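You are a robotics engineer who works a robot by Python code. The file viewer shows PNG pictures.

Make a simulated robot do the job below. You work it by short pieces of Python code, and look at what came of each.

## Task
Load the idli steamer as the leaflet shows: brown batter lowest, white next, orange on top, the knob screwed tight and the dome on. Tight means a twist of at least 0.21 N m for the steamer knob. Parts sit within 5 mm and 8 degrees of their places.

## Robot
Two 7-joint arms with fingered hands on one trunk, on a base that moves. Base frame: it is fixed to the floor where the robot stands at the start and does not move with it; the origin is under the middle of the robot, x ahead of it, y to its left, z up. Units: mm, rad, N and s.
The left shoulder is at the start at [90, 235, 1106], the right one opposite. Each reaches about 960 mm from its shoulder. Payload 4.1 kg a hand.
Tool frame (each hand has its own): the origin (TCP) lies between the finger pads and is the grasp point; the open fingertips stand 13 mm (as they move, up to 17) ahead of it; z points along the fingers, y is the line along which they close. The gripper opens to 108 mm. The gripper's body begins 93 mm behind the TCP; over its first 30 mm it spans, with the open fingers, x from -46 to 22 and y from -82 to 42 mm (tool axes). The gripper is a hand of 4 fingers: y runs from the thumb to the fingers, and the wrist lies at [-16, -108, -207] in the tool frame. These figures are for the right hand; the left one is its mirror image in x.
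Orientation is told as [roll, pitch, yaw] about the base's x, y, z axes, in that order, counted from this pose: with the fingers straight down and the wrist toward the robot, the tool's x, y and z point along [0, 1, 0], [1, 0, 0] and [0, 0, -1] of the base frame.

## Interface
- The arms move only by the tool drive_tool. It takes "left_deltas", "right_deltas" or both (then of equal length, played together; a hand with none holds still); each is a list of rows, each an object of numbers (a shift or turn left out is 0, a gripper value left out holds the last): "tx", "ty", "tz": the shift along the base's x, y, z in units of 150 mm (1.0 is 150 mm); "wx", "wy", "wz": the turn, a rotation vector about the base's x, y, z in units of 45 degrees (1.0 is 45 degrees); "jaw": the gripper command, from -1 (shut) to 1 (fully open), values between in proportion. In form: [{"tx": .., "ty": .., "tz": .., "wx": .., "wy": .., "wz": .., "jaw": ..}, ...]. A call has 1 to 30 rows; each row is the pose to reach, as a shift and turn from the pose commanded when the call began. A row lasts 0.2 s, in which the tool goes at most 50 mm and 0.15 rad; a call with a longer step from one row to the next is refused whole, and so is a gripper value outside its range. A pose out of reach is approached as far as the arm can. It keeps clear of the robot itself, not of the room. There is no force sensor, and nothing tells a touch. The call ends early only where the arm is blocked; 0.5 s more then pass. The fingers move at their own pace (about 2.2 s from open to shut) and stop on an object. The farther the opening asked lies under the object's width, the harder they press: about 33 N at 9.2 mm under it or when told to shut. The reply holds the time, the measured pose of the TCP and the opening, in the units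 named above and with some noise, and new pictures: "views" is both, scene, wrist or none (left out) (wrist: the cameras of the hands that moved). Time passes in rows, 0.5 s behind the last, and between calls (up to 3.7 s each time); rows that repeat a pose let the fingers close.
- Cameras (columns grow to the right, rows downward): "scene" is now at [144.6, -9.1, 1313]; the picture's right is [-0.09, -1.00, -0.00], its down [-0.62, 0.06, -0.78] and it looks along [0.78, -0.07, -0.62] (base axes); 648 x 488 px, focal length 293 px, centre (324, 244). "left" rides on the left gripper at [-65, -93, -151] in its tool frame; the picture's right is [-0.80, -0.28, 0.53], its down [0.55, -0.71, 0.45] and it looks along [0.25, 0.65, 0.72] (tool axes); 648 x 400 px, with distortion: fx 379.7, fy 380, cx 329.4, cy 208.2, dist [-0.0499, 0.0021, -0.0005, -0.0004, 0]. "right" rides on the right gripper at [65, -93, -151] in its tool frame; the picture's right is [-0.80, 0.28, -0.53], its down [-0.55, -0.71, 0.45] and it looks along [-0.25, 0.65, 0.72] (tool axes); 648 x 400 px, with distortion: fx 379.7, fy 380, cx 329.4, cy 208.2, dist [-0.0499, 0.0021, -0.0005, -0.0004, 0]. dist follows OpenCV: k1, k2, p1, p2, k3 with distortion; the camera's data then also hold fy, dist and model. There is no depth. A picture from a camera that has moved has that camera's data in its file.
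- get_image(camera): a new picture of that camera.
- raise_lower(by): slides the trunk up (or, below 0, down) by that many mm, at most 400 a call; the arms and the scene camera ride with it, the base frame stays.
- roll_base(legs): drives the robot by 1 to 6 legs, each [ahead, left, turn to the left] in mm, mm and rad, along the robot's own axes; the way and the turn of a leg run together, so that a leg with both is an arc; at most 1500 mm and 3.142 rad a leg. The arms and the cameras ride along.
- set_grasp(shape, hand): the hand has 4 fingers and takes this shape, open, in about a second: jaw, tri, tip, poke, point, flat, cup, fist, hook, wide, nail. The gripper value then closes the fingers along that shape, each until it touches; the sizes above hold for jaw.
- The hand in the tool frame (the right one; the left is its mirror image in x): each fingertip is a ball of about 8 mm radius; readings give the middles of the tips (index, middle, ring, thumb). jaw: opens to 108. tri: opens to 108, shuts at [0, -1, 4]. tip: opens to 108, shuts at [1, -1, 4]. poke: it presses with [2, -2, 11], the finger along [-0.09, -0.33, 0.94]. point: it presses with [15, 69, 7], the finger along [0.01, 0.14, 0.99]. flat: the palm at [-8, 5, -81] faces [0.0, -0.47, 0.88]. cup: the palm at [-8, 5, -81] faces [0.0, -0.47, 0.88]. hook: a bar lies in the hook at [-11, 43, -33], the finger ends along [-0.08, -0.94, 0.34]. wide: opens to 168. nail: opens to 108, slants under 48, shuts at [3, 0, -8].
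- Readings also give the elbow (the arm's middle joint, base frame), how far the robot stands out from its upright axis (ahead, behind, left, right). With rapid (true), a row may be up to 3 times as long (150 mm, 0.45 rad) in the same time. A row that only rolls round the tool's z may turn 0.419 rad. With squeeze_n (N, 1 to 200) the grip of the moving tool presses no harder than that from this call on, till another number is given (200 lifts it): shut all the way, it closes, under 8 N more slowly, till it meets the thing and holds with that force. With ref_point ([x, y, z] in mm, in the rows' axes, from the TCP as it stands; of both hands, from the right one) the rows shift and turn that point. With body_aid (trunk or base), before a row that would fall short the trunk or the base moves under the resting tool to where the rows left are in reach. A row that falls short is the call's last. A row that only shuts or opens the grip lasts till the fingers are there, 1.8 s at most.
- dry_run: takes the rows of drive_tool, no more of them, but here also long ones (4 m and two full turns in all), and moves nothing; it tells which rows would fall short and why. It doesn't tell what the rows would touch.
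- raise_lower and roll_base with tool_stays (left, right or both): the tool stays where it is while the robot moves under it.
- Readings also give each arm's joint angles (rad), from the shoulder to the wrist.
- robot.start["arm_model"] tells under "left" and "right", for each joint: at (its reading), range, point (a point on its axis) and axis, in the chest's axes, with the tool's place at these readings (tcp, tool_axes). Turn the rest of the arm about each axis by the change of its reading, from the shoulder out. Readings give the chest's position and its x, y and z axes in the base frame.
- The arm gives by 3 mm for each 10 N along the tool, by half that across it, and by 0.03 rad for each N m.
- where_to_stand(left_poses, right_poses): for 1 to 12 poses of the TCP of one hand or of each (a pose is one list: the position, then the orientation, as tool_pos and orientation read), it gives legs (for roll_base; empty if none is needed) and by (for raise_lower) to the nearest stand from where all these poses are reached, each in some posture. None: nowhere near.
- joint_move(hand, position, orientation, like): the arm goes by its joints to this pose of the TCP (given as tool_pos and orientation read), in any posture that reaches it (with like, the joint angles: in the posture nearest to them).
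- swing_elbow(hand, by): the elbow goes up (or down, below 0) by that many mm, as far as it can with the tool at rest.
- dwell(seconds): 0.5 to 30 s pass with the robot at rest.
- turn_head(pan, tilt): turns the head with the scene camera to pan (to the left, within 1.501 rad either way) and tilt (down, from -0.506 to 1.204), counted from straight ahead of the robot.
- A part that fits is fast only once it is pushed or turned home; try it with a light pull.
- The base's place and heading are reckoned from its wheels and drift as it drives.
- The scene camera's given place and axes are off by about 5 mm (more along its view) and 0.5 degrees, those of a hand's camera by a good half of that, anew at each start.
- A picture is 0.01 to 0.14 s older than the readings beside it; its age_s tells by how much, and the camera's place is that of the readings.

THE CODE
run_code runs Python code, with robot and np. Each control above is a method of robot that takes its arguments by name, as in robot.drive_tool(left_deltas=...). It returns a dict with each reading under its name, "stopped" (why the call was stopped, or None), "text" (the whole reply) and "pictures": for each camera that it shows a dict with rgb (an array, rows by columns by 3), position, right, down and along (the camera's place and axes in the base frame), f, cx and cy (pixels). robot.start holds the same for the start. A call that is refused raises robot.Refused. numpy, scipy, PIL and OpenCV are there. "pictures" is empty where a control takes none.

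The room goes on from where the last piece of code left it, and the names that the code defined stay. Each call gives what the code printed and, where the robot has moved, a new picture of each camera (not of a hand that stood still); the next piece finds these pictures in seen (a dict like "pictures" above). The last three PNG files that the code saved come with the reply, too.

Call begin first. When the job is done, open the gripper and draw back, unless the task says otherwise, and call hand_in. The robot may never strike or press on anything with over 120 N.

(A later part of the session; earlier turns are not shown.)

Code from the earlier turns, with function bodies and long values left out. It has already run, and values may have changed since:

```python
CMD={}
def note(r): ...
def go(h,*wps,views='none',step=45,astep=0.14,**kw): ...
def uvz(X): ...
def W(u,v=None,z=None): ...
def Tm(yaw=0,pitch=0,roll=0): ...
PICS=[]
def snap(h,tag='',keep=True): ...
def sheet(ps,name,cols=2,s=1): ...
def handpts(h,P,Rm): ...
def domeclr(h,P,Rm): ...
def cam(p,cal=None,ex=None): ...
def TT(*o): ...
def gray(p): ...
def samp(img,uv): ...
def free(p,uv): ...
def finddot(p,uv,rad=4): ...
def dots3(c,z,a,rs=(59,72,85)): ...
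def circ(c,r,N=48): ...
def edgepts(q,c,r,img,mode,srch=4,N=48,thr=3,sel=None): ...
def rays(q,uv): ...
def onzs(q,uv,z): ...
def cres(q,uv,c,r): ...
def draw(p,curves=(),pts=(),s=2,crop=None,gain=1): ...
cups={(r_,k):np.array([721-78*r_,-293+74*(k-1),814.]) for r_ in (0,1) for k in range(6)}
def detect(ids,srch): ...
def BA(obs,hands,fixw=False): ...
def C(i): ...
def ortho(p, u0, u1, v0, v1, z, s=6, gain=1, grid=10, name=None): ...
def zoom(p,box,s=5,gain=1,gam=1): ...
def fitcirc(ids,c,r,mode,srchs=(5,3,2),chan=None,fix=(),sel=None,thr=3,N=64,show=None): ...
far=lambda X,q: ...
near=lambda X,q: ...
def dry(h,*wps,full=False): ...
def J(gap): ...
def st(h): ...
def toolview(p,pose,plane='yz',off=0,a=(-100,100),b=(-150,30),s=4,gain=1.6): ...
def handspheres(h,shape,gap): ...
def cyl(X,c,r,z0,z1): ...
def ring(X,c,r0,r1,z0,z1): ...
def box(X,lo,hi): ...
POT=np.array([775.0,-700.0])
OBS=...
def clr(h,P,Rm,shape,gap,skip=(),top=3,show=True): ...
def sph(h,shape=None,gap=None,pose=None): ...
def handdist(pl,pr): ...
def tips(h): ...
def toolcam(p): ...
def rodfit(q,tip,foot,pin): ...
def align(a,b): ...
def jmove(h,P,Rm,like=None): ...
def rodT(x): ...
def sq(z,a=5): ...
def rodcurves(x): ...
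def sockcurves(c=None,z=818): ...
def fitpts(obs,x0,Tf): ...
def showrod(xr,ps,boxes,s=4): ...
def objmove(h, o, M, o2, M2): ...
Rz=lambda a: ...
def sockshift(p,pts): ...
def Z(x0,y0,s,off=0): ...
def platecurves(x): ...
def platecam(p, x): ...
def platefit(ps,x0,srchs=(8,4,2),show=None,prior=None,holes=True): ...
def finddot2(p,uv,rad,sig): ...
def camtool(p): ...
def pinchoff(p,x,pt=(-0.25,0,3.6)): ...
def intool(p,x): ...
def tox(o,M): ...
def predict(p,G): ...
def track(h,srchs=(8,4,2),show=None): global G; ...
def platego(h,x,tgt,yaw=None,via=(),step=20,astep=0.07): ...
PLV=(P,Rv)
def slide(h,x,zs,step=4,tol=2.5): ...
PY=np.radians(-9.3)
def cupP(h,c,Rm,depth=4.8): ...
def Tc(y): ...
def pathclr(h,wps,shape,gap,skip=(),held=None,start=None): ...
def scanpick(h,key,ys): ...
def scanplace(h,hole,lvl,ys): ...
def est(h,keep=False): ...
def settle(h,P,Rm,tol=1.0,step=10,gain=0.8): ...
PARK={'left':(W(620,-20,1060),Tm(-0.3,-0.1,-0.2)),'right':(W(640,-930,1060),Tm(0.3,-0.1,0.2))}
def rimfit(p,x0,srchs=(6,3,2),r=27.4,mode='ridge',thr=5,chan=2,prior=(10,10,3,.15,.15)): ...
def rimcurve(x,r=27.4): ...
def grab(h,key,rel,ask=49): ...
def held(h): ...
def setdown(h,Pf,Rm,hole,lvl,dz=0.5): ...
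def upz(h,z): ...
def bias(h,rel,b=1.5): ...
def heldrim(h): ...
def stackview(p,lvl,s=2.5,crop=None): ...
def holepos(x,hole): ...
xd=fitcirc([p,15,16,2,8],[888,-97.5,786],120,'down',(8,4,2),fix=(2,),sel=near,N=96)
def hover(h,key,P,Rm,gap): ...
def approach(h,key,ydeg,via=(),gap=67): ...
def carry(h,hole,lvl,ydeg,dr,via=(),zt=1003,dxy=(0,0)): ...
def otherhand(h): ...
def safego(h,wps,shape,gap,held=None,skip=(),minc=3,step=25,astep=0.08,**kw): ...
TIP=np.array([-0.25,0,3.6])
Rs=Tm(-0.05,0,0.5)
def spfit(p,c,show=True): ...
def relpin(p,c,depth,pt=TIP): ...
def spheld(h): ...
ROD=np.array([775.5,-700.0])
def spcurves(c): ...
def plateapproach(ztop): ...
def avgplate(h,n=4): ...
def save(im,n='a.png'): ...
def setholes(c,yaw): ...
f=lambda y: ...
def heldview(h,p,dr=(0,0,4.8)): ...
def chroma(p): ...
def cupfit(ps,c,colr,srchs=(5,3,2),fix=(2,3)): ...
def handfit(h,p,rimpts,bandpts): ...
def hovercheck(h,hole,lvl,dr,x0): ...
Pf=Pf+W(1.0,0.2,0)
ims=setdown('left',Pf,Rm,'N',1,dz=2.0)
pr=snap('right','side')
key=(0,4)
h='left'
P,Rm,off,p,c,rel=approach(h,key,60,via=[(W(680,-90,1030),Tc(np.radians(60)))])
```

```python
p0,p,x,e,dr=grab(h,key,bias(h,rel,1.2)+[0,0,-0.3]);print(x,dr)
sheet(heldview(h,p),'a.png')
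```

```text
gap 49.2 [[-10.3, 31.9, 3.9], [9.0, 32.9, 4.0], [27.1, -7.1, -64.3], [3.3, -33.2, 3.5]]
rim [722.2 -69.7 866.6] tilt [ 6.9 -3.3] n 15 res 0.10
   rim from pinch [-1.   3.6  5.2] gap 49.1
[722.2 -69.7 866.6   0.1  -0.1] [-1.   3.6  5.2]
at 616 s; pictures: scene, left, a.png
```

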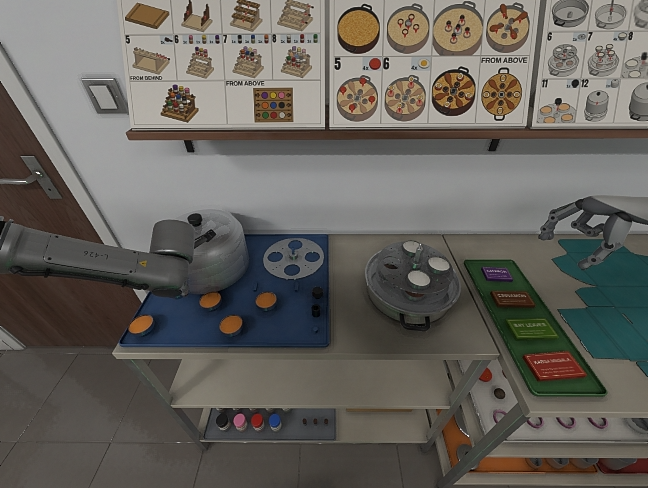

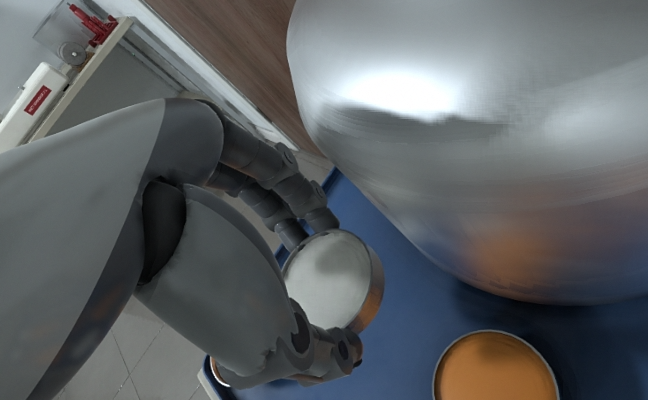

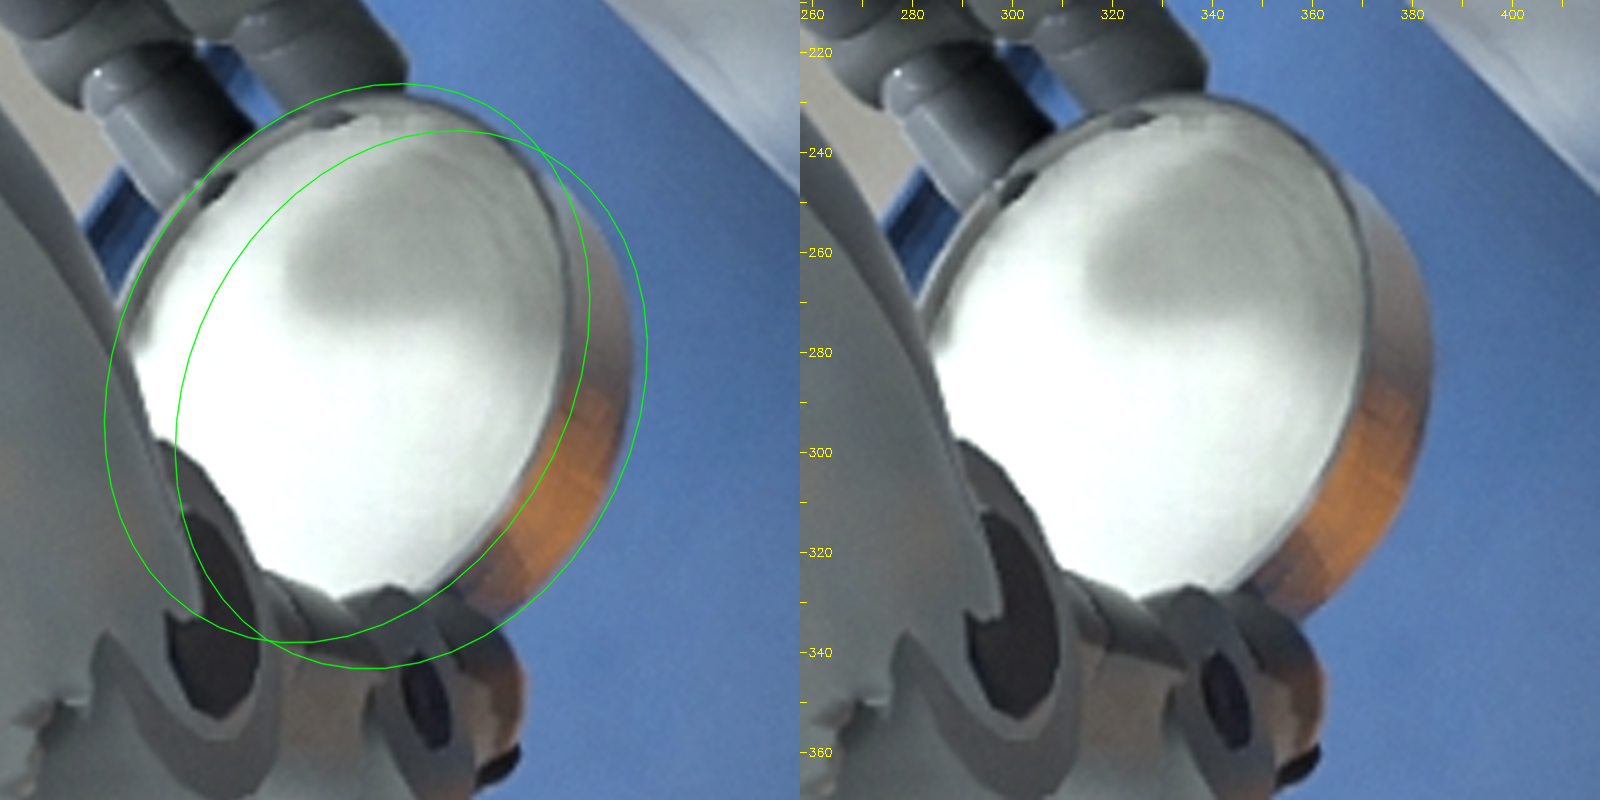

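```python
dr=handfit(h,p,[(281,270),(289,253),(301,239.5),(315,231),(332,228),(346,230),(358,237),(367,247),(372,263),(371.5,282),(366,302),(356,318),(345,327)],[(379,257),(383.5,273),(384,288),(379,307),(370,322),(359,333)])
R0c=CMD[h][1];Pc=CMD[h][0]
Pf,Rm=carry('left','L',1,-12,dr,via=[(Pc+W(-15,0,30),R0c),(W(660,-90,975),R0c),(W(640,-250,985),Tc(np.radians(20))),(W(720,-500,985),Tc(np.radians(-12)))],zt=975)
drn=uvz(Rm@(R0c.T@W(dr)))
p,x,d=hovercheck('left','L',1,drn,[*POT,888.5,0.05,0.0,np.radians(-8)])
```

```text
[-1.3  1.1  4.6] [ 1.5 -1.1] [-0.4  0.3  0.4  0.2 -0.5 -0.4 -0.3  0.2  0.1 -0.2  0.   0.  -0.6  0.2  0.   0.2  0.2  0.1  0.1 -0.   0.  -0.   0.1 -0.1]
path clr [('dome', 16.5), ('rod', 27.4), ('cup03', 44.4)]
every row is in reach
left uvz [ 783.6 -642.5  973.4] err [ 0.4 -0.2 -1.6] rot [ 0.3 -0.  -0. ] gap 49.9 q [1.73, 0.23, -1.73, 1.37, 1.06, -1.0, 1.56] elb [ 540. -298. 1272.]
path clr [('rod', 22.9), ('c1F', 27.8), ('s1', 31.4)]
every row is in reach
plate [ 776.8 -699.8  887.8] [ 1.5  0.1 -7.1] dots [9] edges [58] res 0.16
cup [ 785.8 -638.8  927.9] hole [ 784.3 -639.3  889.4] hole-cup [ -1.5  -0.5 -38.5]
at 628 s; pictures: scene, left, a.png
```

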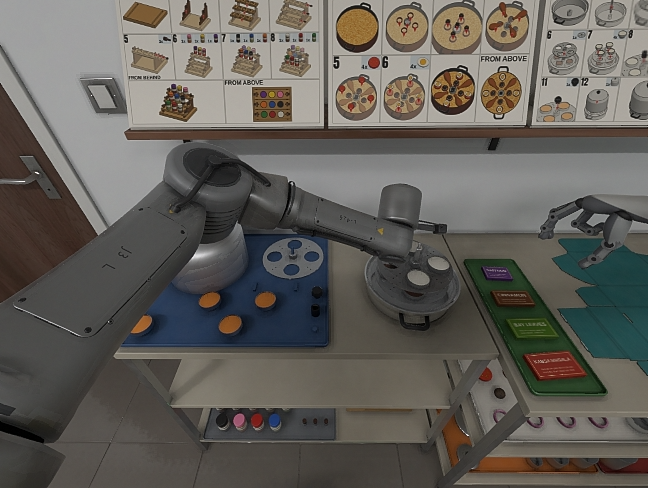

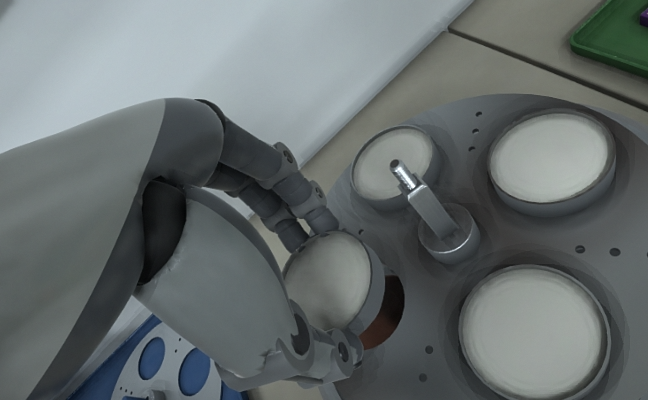

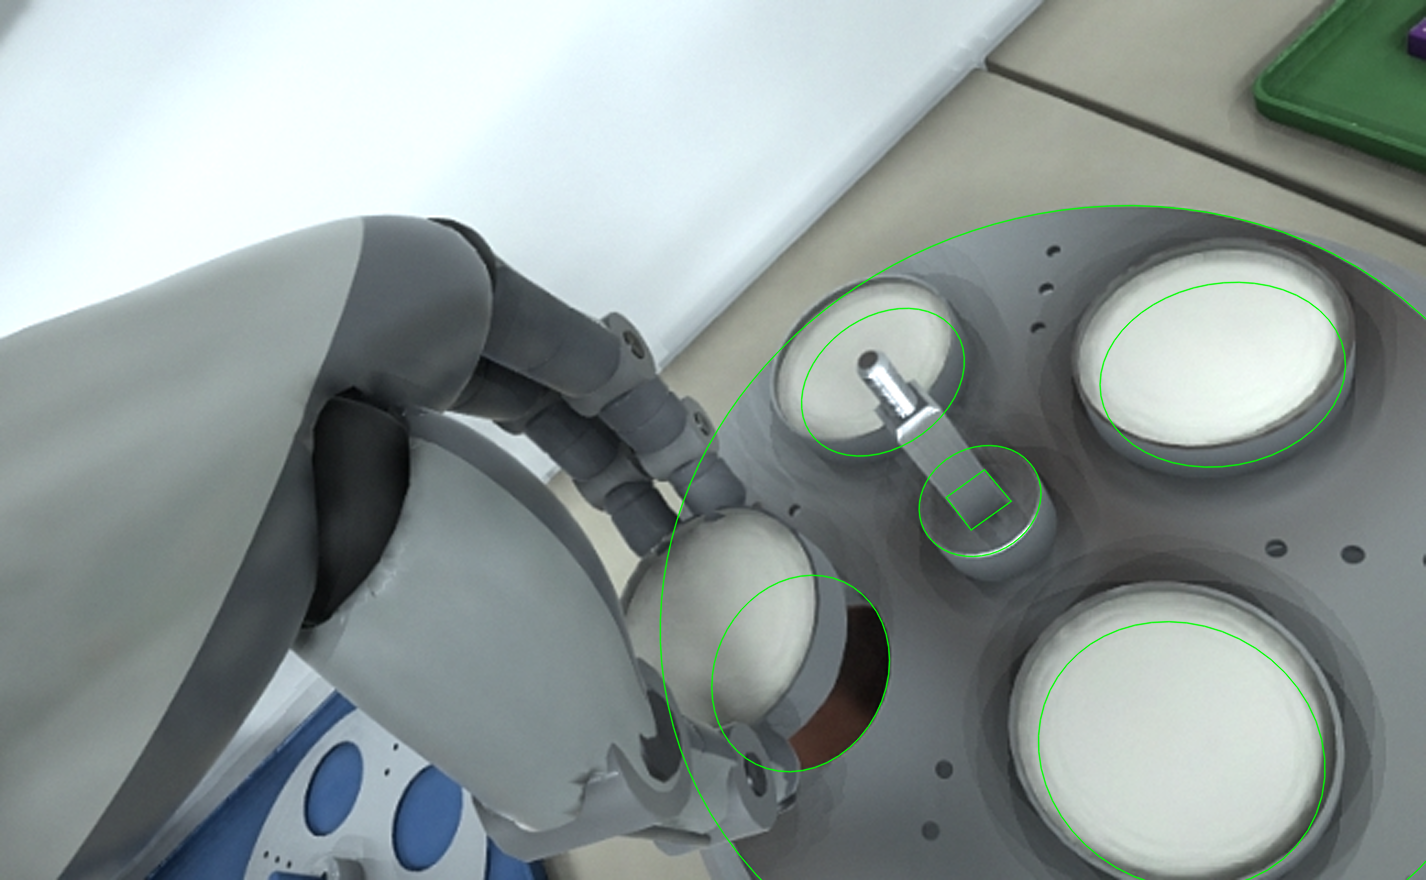

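```python
Pf=Pf+W(d[0]*0.9,d[1]*0.9,0)
ims=setdown('left',Pf,Rm,'L',1,dz=1.2)
p=PICS[-1];x=platefit([p],x,(8,4,2))
pr=snap('right','side');sheet(ims+[zoom(pr,(20,50,290,290),2,1.4)],'a.png',2)
```

```text
err [ 1.5  1.2 -1.5]
plate [ 774.8 -700.4  888. ] [ 0.3  0.2 -7.3] dots [9] edges [58] res 0.22
at 634 s; pictures: scene, left, a.png
```

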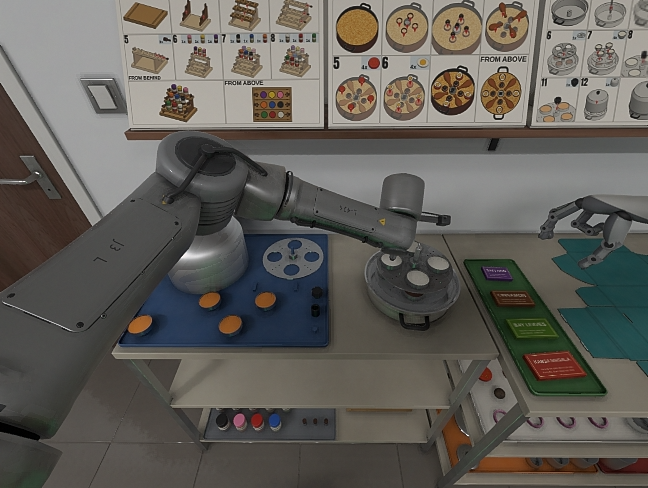

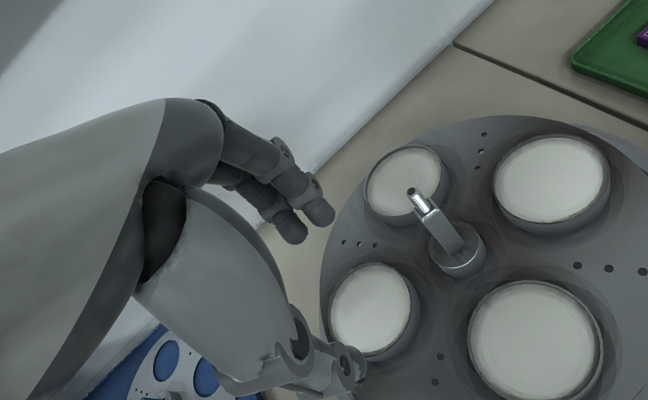

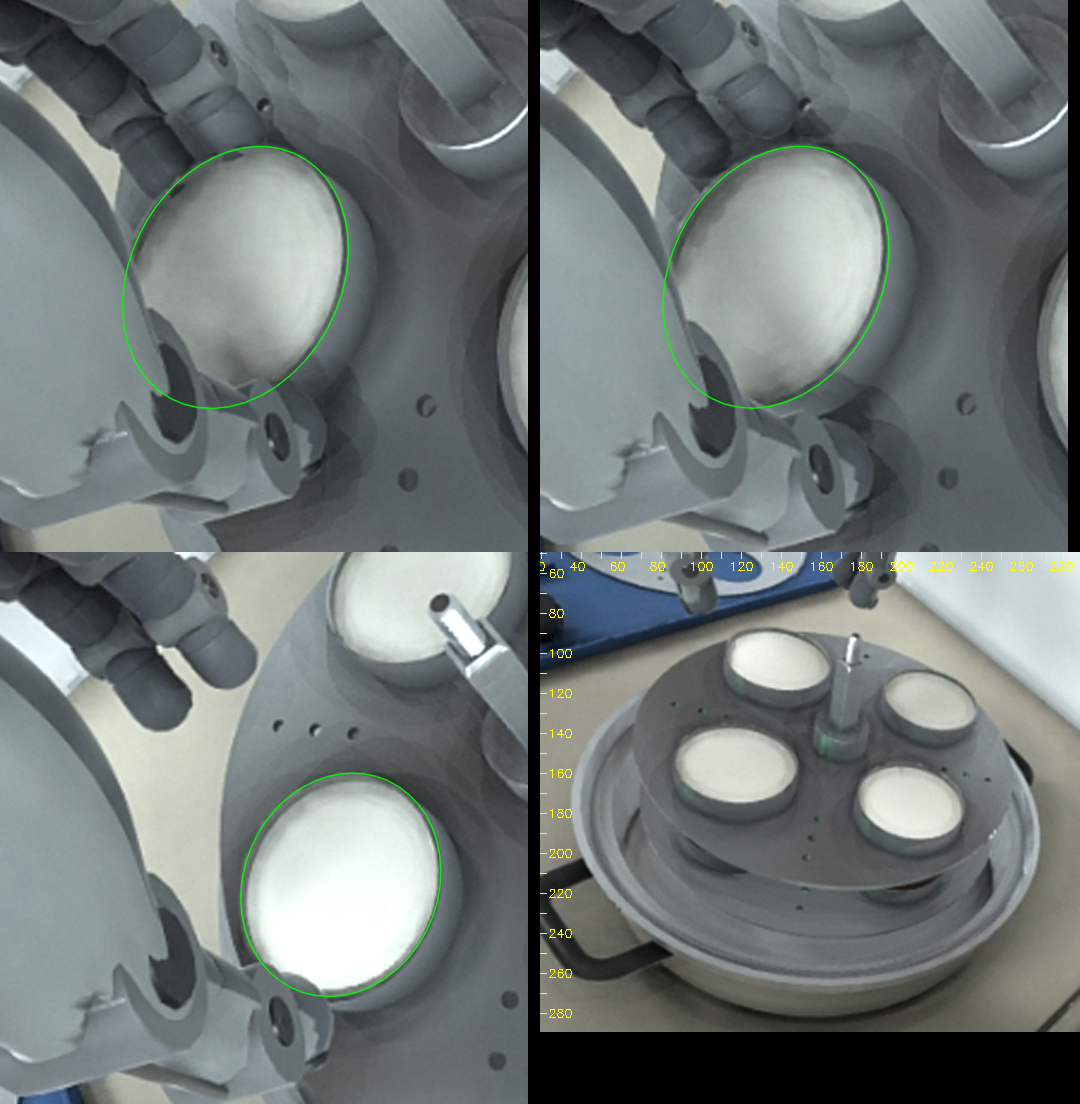

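```python
safego('left',[upz('left',1010),(W(700,-400,1040),Tc(np.radians(-10))),PARK['left']],'tri',66);st('left')
note(robot.set_grasp(shape='tip',hand='right'));go('right',(None,None,J(38)));st('right')
SP=np.array([694,-434.3,812.])
for y in (-0.5,-0.3,-0.05,0.2,0.4,0.6):
    Rm=Tm(y,0,0.5);P=W(SP-[0,0,7])-Rm@TIP;print(y,end=' ');clr('right',P,Rm,'tip',38,skip=('sp0','floor'))
```

```text
path clr [('rod', 44.6), ('c1L', 50.7), ('c1F', 53.9)]
every row is in reach
left uvz [ 642.  -129.3 1057.9] err [ 2.   0.7 -2.1] rot [ 0.2  0.1 -0.2] gap 65.9 q [1.69, 1.73, -1.88, 2.33, 1.07, -0.57, 0.98] elb [ 252.  132. 1341.]
right uvz [ 640.3 -929.4 1058. ] err [ 0.3  0.6 -2. ] rot [-0.3 -0.   0.2] gap 38.9 q [0.33, 1.74, -0.32, 1.97, 1.83, -0.74, 0.14] elb [  193. -1071.  1272.]
-0.5 [('knob', 13.1), ('pot', 71.6), ('p2', 98.3)]
-0.3 [('knob', 8.5), ('pot', 64.4), ('p2', 90.7)]
-0.05 [('knob', 5.0), ('pot', 60.7), ('p2', 85.4)]
0.2 [('knob', 5.3), ('pot', 63.3), ('p2', 78.5)]
0.4 [('knob', 8.4), ('p2', 60.4), ('pot', 63.2)]
0.6 [('knob', 11.8), ('p2', 46.5), ('c1N', 55.6)]
at 643 s; pictures: scene, right, left
```

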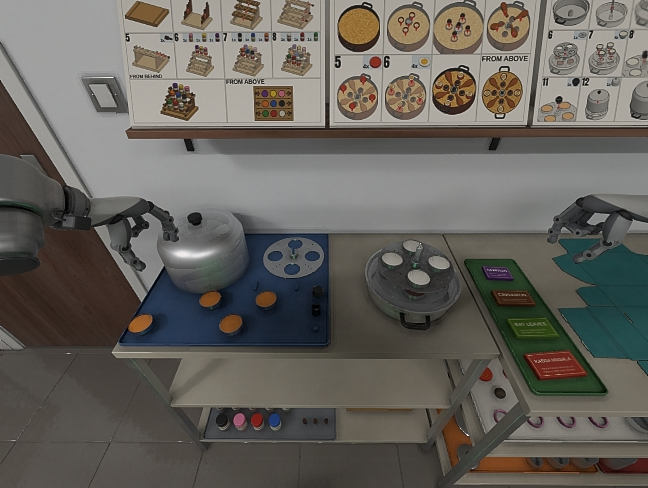

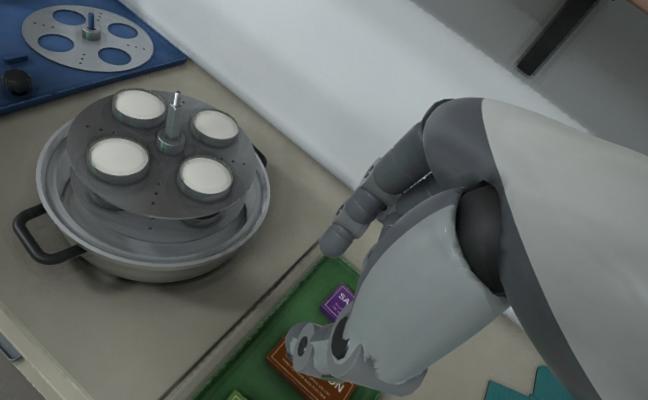

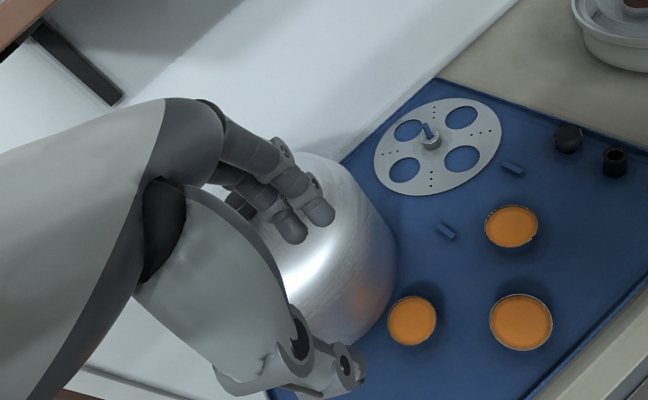

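```python
Rs2=Tm(-0.3,0,0.5);P=W(SP-[0,0,7])-Rs2@TIP
safego('right',[(W(620,-700,1030),Tm(0.1,0,0.4)),(W(650,-500,970),Rs2),(P+[0,0,90],Rs2)],'tip',38);st('right')
safego('right',[(P+[0,0,30],Rs2)],'tip',38,step=12)
p=snap('right','sp');c,e=spfit(dict(p,nomask=True),SP);rel=relpin(p,c,7);print(rel)
save(draw(p,[circ(c,12),circ(c,7.8),circ(c-[0,0,26],12)],[e],5,(220,200,420,400),gain=2))
```

```text
path clr [('sp0', 75.8), ('knob', 77.8), ('floor', 101.1)]
every row is in reach
right uvz [ 694.5 -435.1  898.8] err [0.9 0.6 0.5] rot [-0.3  0.1  0.6] gap 38.4 q [0.78, 0.49, -1.06, 2.0, 0.23, -1.44, 1.85] elb [ 437. -817.  981.]
path clr [('sp0', 18.8), ('knob', 22.6), ('floor', 41.1)]
every row is in reach
spacer [ 693.7 -434.1  812. ] 32 17 res 0.23
[  0.9  -0.6 -28.6]
at 650 s; pictures: scene, right, a.png
```

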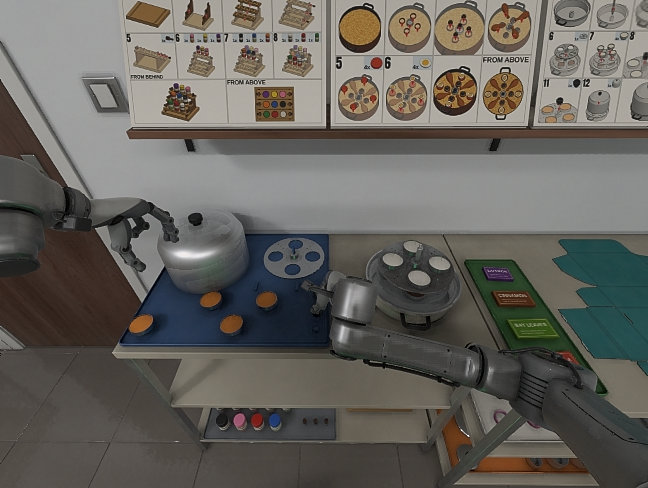

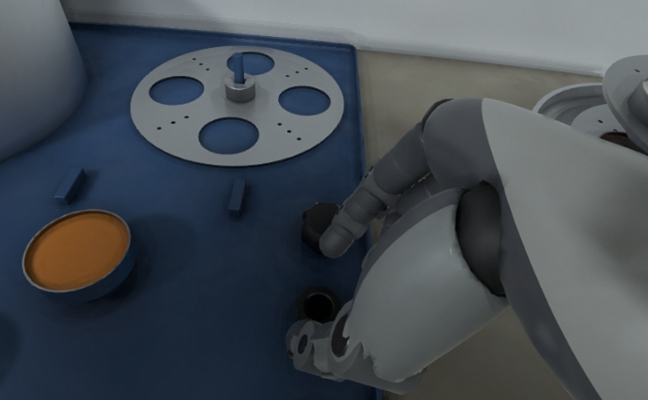

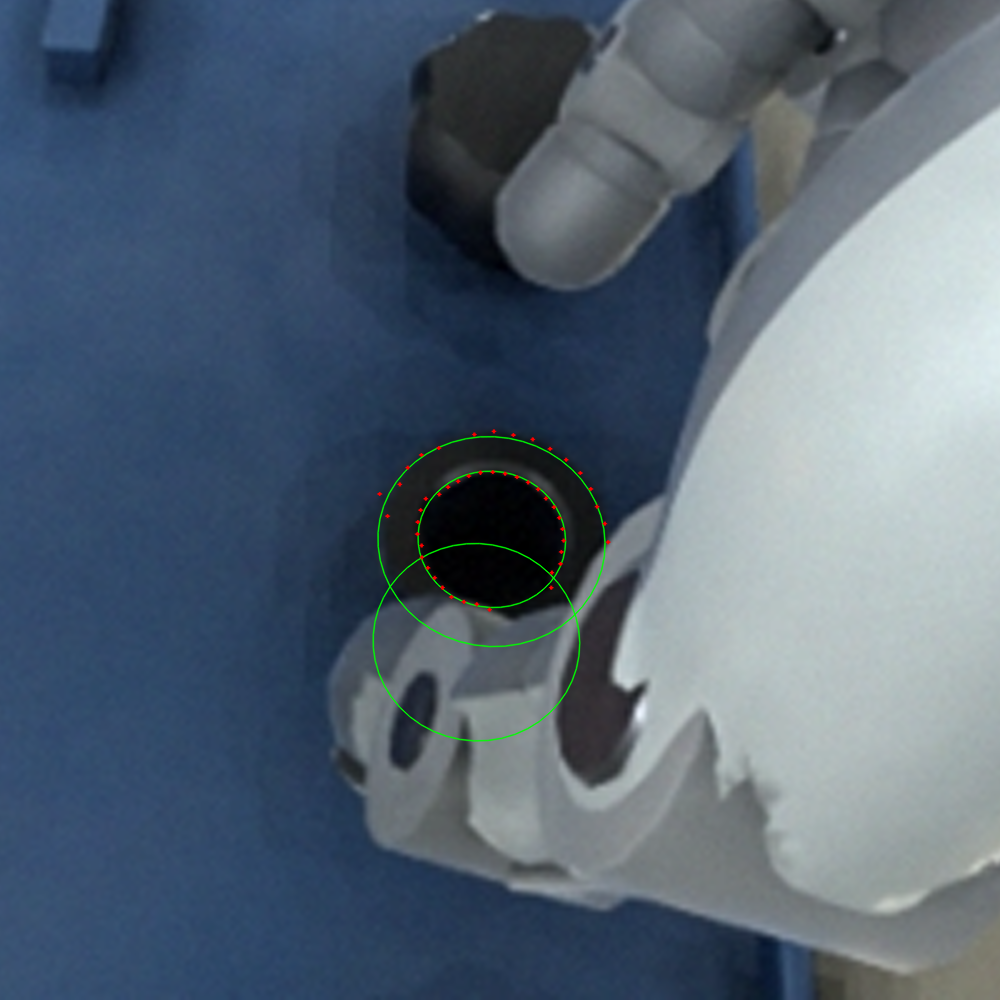

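```python
Pg=CMD['right'][0]+W(rel)
go('right',(Pg+[0,0,10],Rs2),step=7);go('right',(Pg,Rs2),step=4);st('right')
p=snap('right','sp');c,e=spfit(dict(p,nomask=True),SP);rel=relpin(p,c,7);print(rel)
save(draw(p,[circ(c,12),circ(c,7.8)],[e],5,(220,180,420,380),gain=2))
```

```text
right uvz [ 693.8 -437.3  809.8] err [-0.6 -1.   0.2] rot [-0.3  0.1  0.6] gap 38.4 q [0.68, 0.46, -1.14, 1.84, 0.09, -1.25, 1.88] elb [ 403. -815.  944.]
spacer [ 695.2 -433.7  812. ] 36 10 res 0.19
[ 0.7 -0.7 -2. ]
at 652 s; pictures: scene, right, a.png
```

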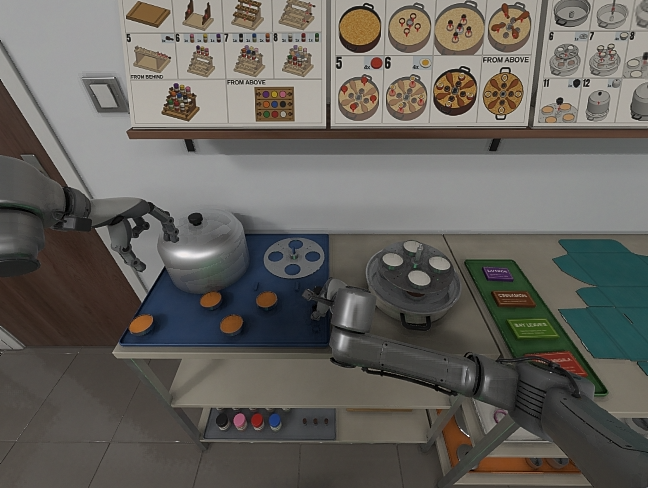

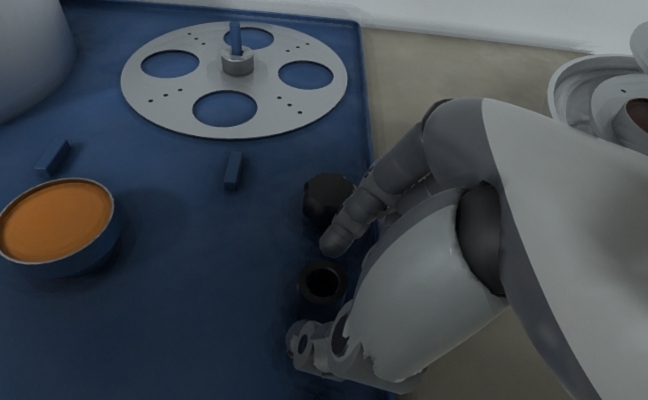

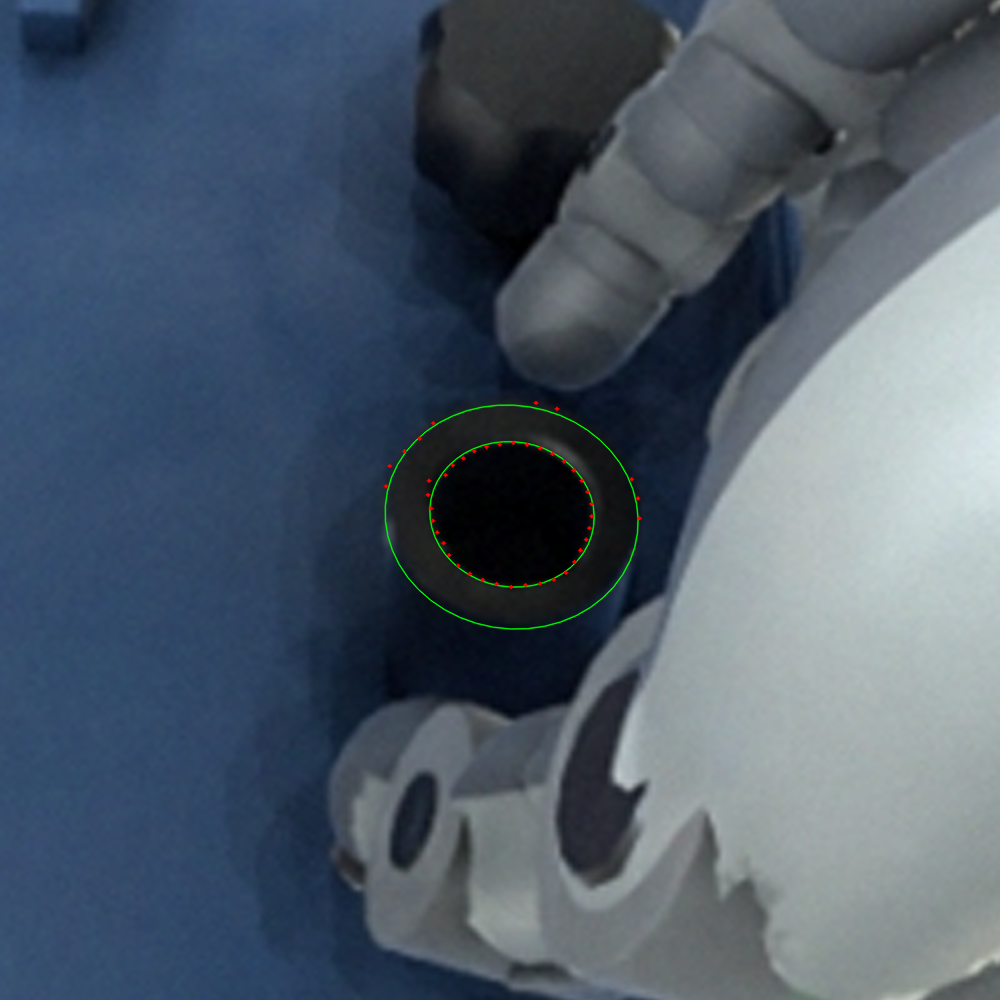

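```python
go('right',(CMD['right'][0]+W(0.2,-0.6,-1),Rs2));go('right',(None,None,J(18)));note(robot.dwell(seconds=0.5));st('right')
Pc=CMD['right'][0];go('right',(Pc+[0,0,10],Rs2),step=2.5);go('right',(Pc+[0,0,45],Rs2),step=7);st('right')
del OBS['sp0']
p,c,e,tl=spheld('right');Pt,Rt=camtool(p);print(c-(Pt+Rt@TIP),tl)
save(draw(p,[circ(c,12),circ(c,7.8),circ(c-[0,0,26],12)],[e],5,(220,180,420,380),gain=2))
```

```text
right uvz [ 694.8 -435.7  807.9] err [ 0.2  1.2 -0.7] rot [-0.3  0.1  0.3] gap 19.9 q [0.67, 0.46, -1.14, 1.83, 0.09, -1.25, 1.88] elb [ 403. -815.  944.]
right uvz [ 695.2 -436.4  853.3] err [ 0.6  0.6 -0.3] rot [-0.2 -0.1  0.5] gap 19.3 q [0.72, 0.48, -1.1, 1.92, 0.15, -1.35, 1.86] elb [ 420. -816.  959.]
spacer [ 694.2 -434.8  856.7] 33 17 res 0.26
[ 0.6 -0.6  7. ] [ 2.7  0.8 -2.8]
at 657 s; pictures: scene, right, a.png
```

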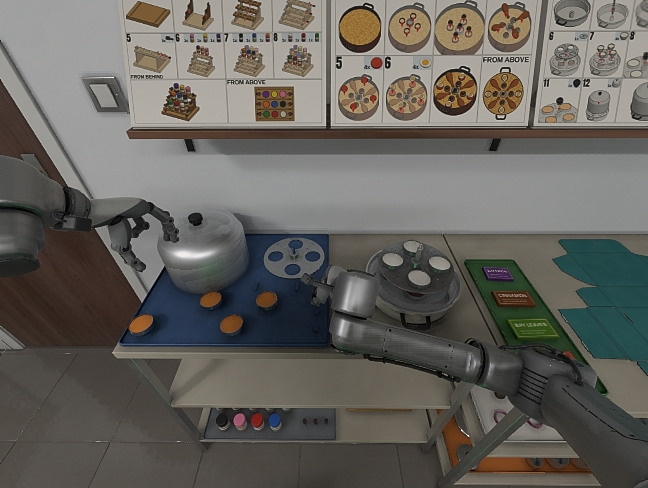

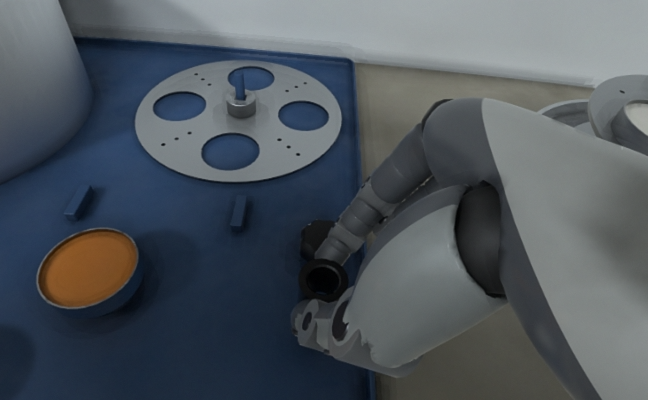

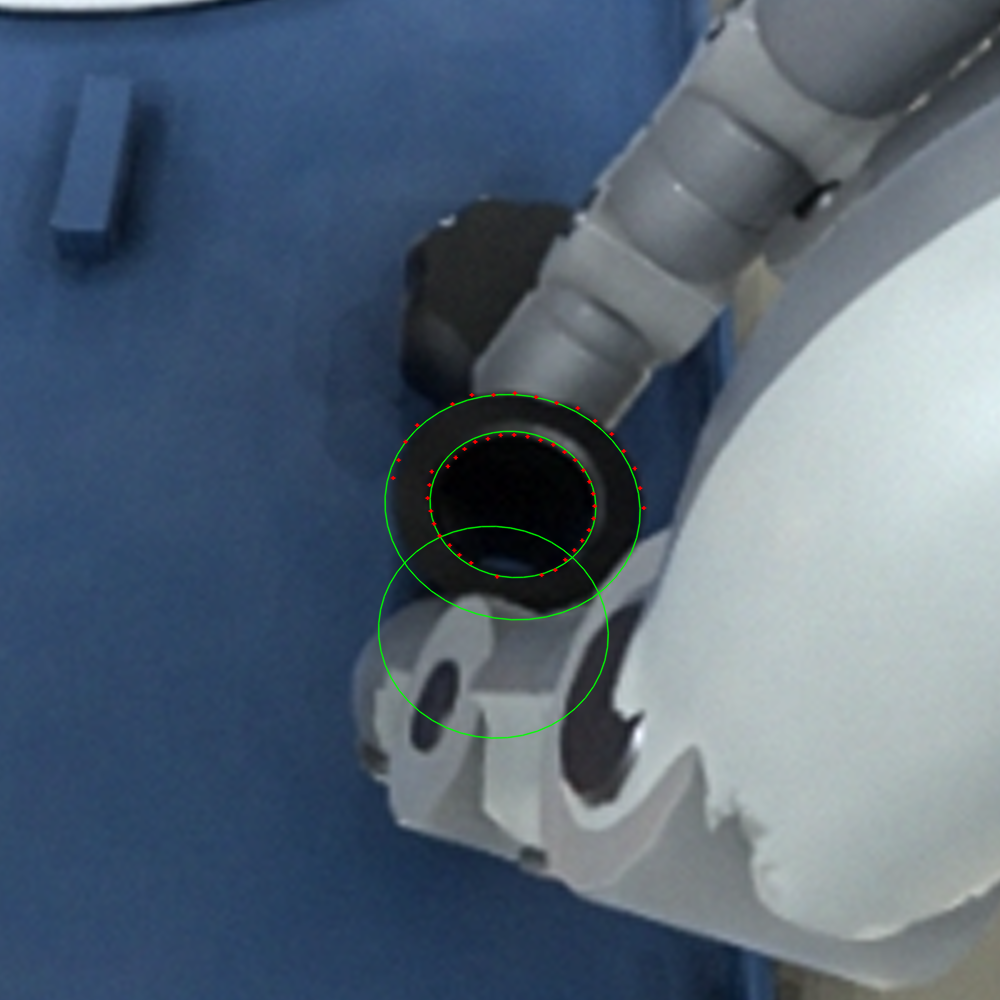

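```python
Pt_=W(*ROD,998)-Rs@tl
HS=np.array([[*(tl+Rs.T@np.array([0,0,-z])),12] for z in (8,14)])
safego('right',[(W(680,-450,930),Rs2),(W(670,-560,1005),Rs),(W(740,-690,1012),Rs),(Pt_+[0,0,12],Rs),(Pt_,Rs)],'tip',20,held=HS,step=20,minc=2);st('right')
safego('left',[(W(680,-400,1080),Tm(-0.5,-0.2)),PLV],'tri',66);st('left')
p,c,e,tl2=spheld('right');print(c,tl2)
pl=snap('left','side')
sheet([draw(p,[circ(c,12),circ(c,7.8)],[],3.5,(220,180,420,400),gain=2),draw(pl,[circ(c,12),circ(c-[0,0,26],12)]+rodcurves([*ROD,789,0,0,PY]),[],3.5,(370,60,570,280),gain=1.5)],'a.png')
```

```text
path clr [('rod', 8.0), ('knob', 48.4), ('floor', 55.4)]
every row is in reach
right uvz [ 774.8 -700.6  994.2] err [ 0.2  0.5 -0.1] rot [ 0.1 -0.3  0.2] gap 19.3 q [0.78, 1.07, -0.7, 1.91, 1.03, -0.97, 1.13] elb [ 372. -992. 1109.]
path clr [('shelf', 80.1), ('c1L', 124.1), ('hand', 124.4)]
every row is in reach
left uvz [ 790.  -524.8 1005.4] err [ 0.9  0.  -1.3] rot [ 0.2 -0.1  0. ] gap 65.9 q [1.48, 0.76, -1.7, 1.62, 0.56, -0.06, 1.16] elb [ 520.  -79. 1234.]
spacer [ 775.9 -700.3  996.5] 21 18 res 0.14
[ 775.9 -700.3  996.5] [ 2.6 -0.  -2.8]
at 666 s; pictures: scene, right, left, a.png
```

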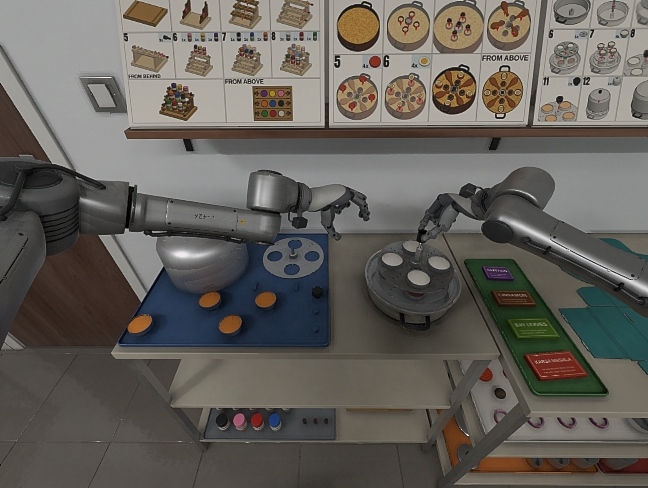

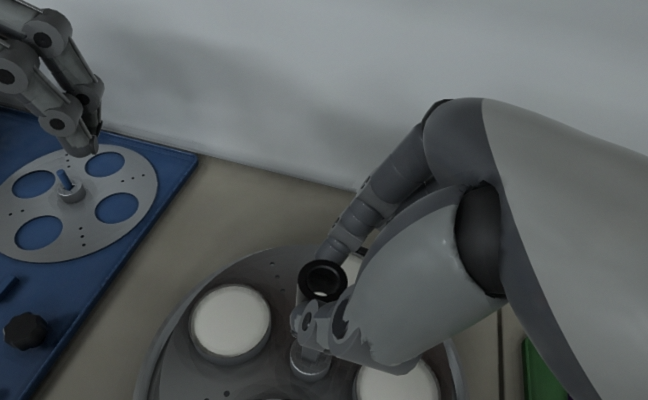

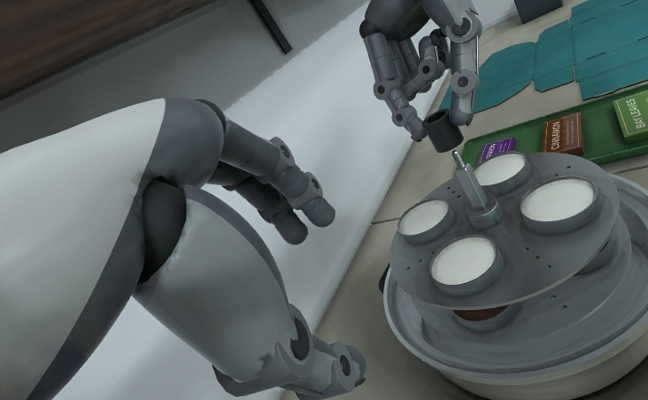

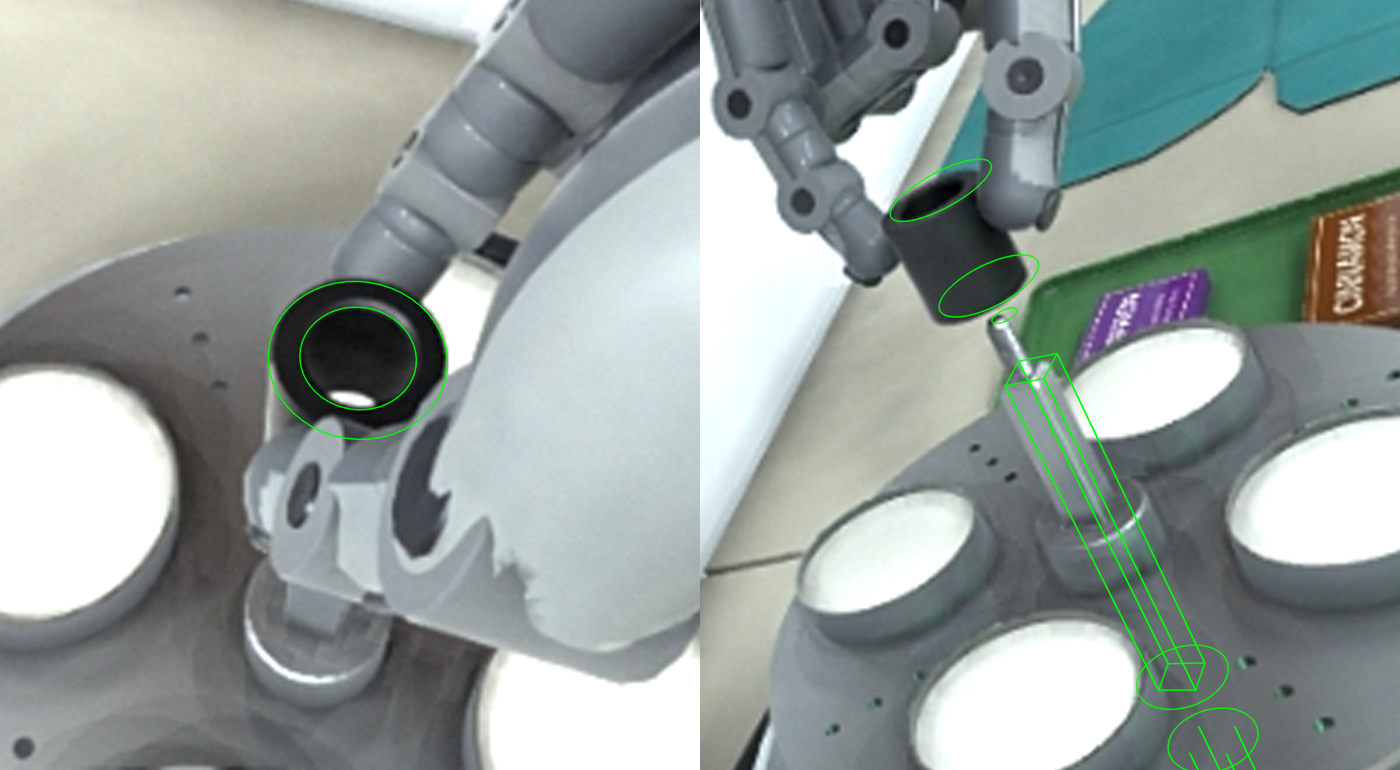

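```python
go('right',(CMD['right'][0]+W(-0.5,0,-21),Rs),step=3);st('right')
p,c,e,tl2=spheld('right');print(c,tl2);pl=snap('left','side')
sheet([draw(p,[circ(c,12),circ(c,7.8),circ([c[0],c[1],963],2)],[],7,(270,230,370,330),gain=2.5),zoom(pl,(410,100,510,200),7,1.5)],'a.png')
```

```text
right uvz [ 773.4 -700.5  972.4] err [-0.8  0.5 -0.9] rot [ 0.1 -0.2  0.2] gap 20.1 q [0.74, 1.05, -0.71, 1.91, 0.99, -0.95, 1.14] elb [ 370. -990. 1093.]
spacer [ 773.3 -698.3  975.1] 30 18 res 0.23
[ 773.3 -698.3  975.1] [ 2.6  0.5 -2.8]
at 669 s; pictures: scene, right, a.png
```

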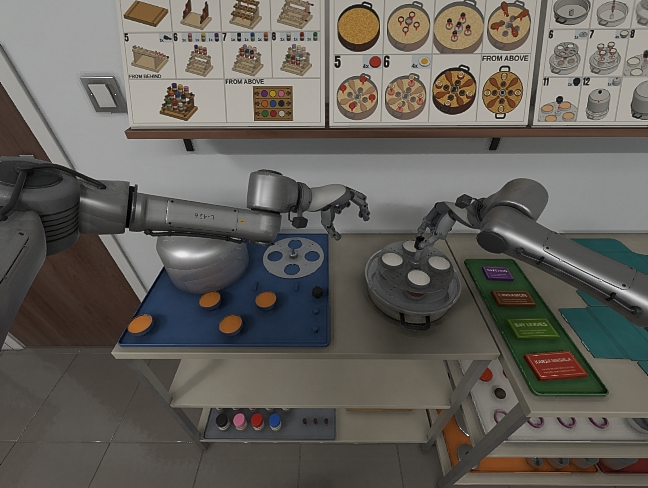

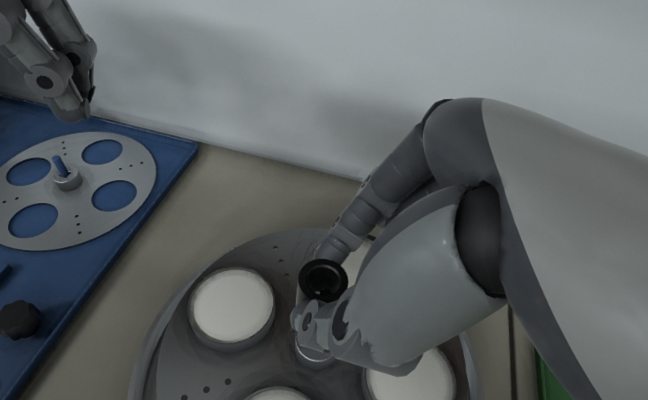

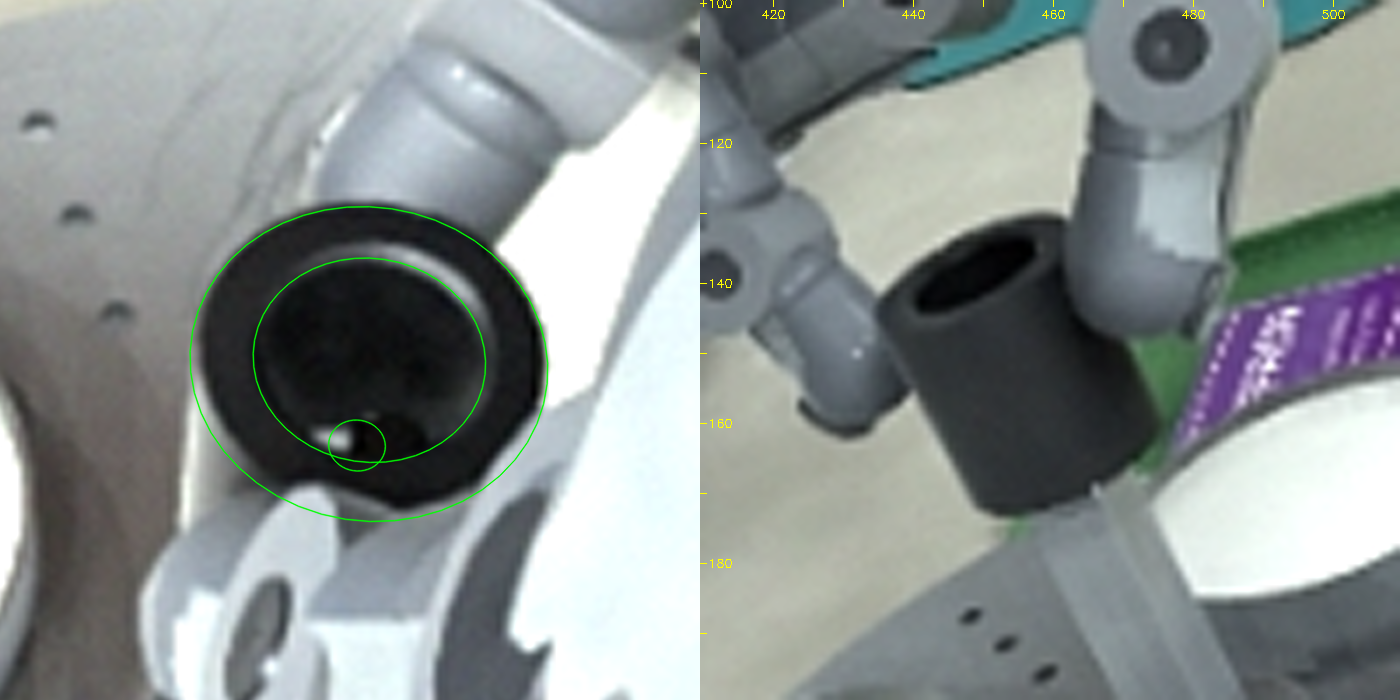

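```python
go('right',(CMD['right'][0]+W(0.3,-1.6,0),Rs));go('right',(CMD['right'][0]+W(0,0,-12),Rs),step=2);st('right')
p,c,e,tl2=spheld('right');print(c,tl2);pl=snap('left','side')
sheet([draw(p,[circ(c,12),circ(c,7.8),circ([c[0],c[1],963],2)],[],7,(270,230,370,330),gain=2.5),zoom(pl,(410,110,510,210),7,1.5)],'a.png')
```

```text
right uvz [ 774.  -701.1  960. ] err [-0.4  1.5 -1.3] rot [ 0.  -0.3  0.3] gap 18.0 q [0.73, 1.04, -0.72, 1.9, 0.98, -0.94, 1.13] elb [ 369. -991. 1090.]
spacer [ 773.  -700.3  963.9] 26 18 res 0.24
[ 773.  -700.3  963.9] [ 2.6  0.  -2.8]
at 672 s; pictures: scene, right, a.png
```

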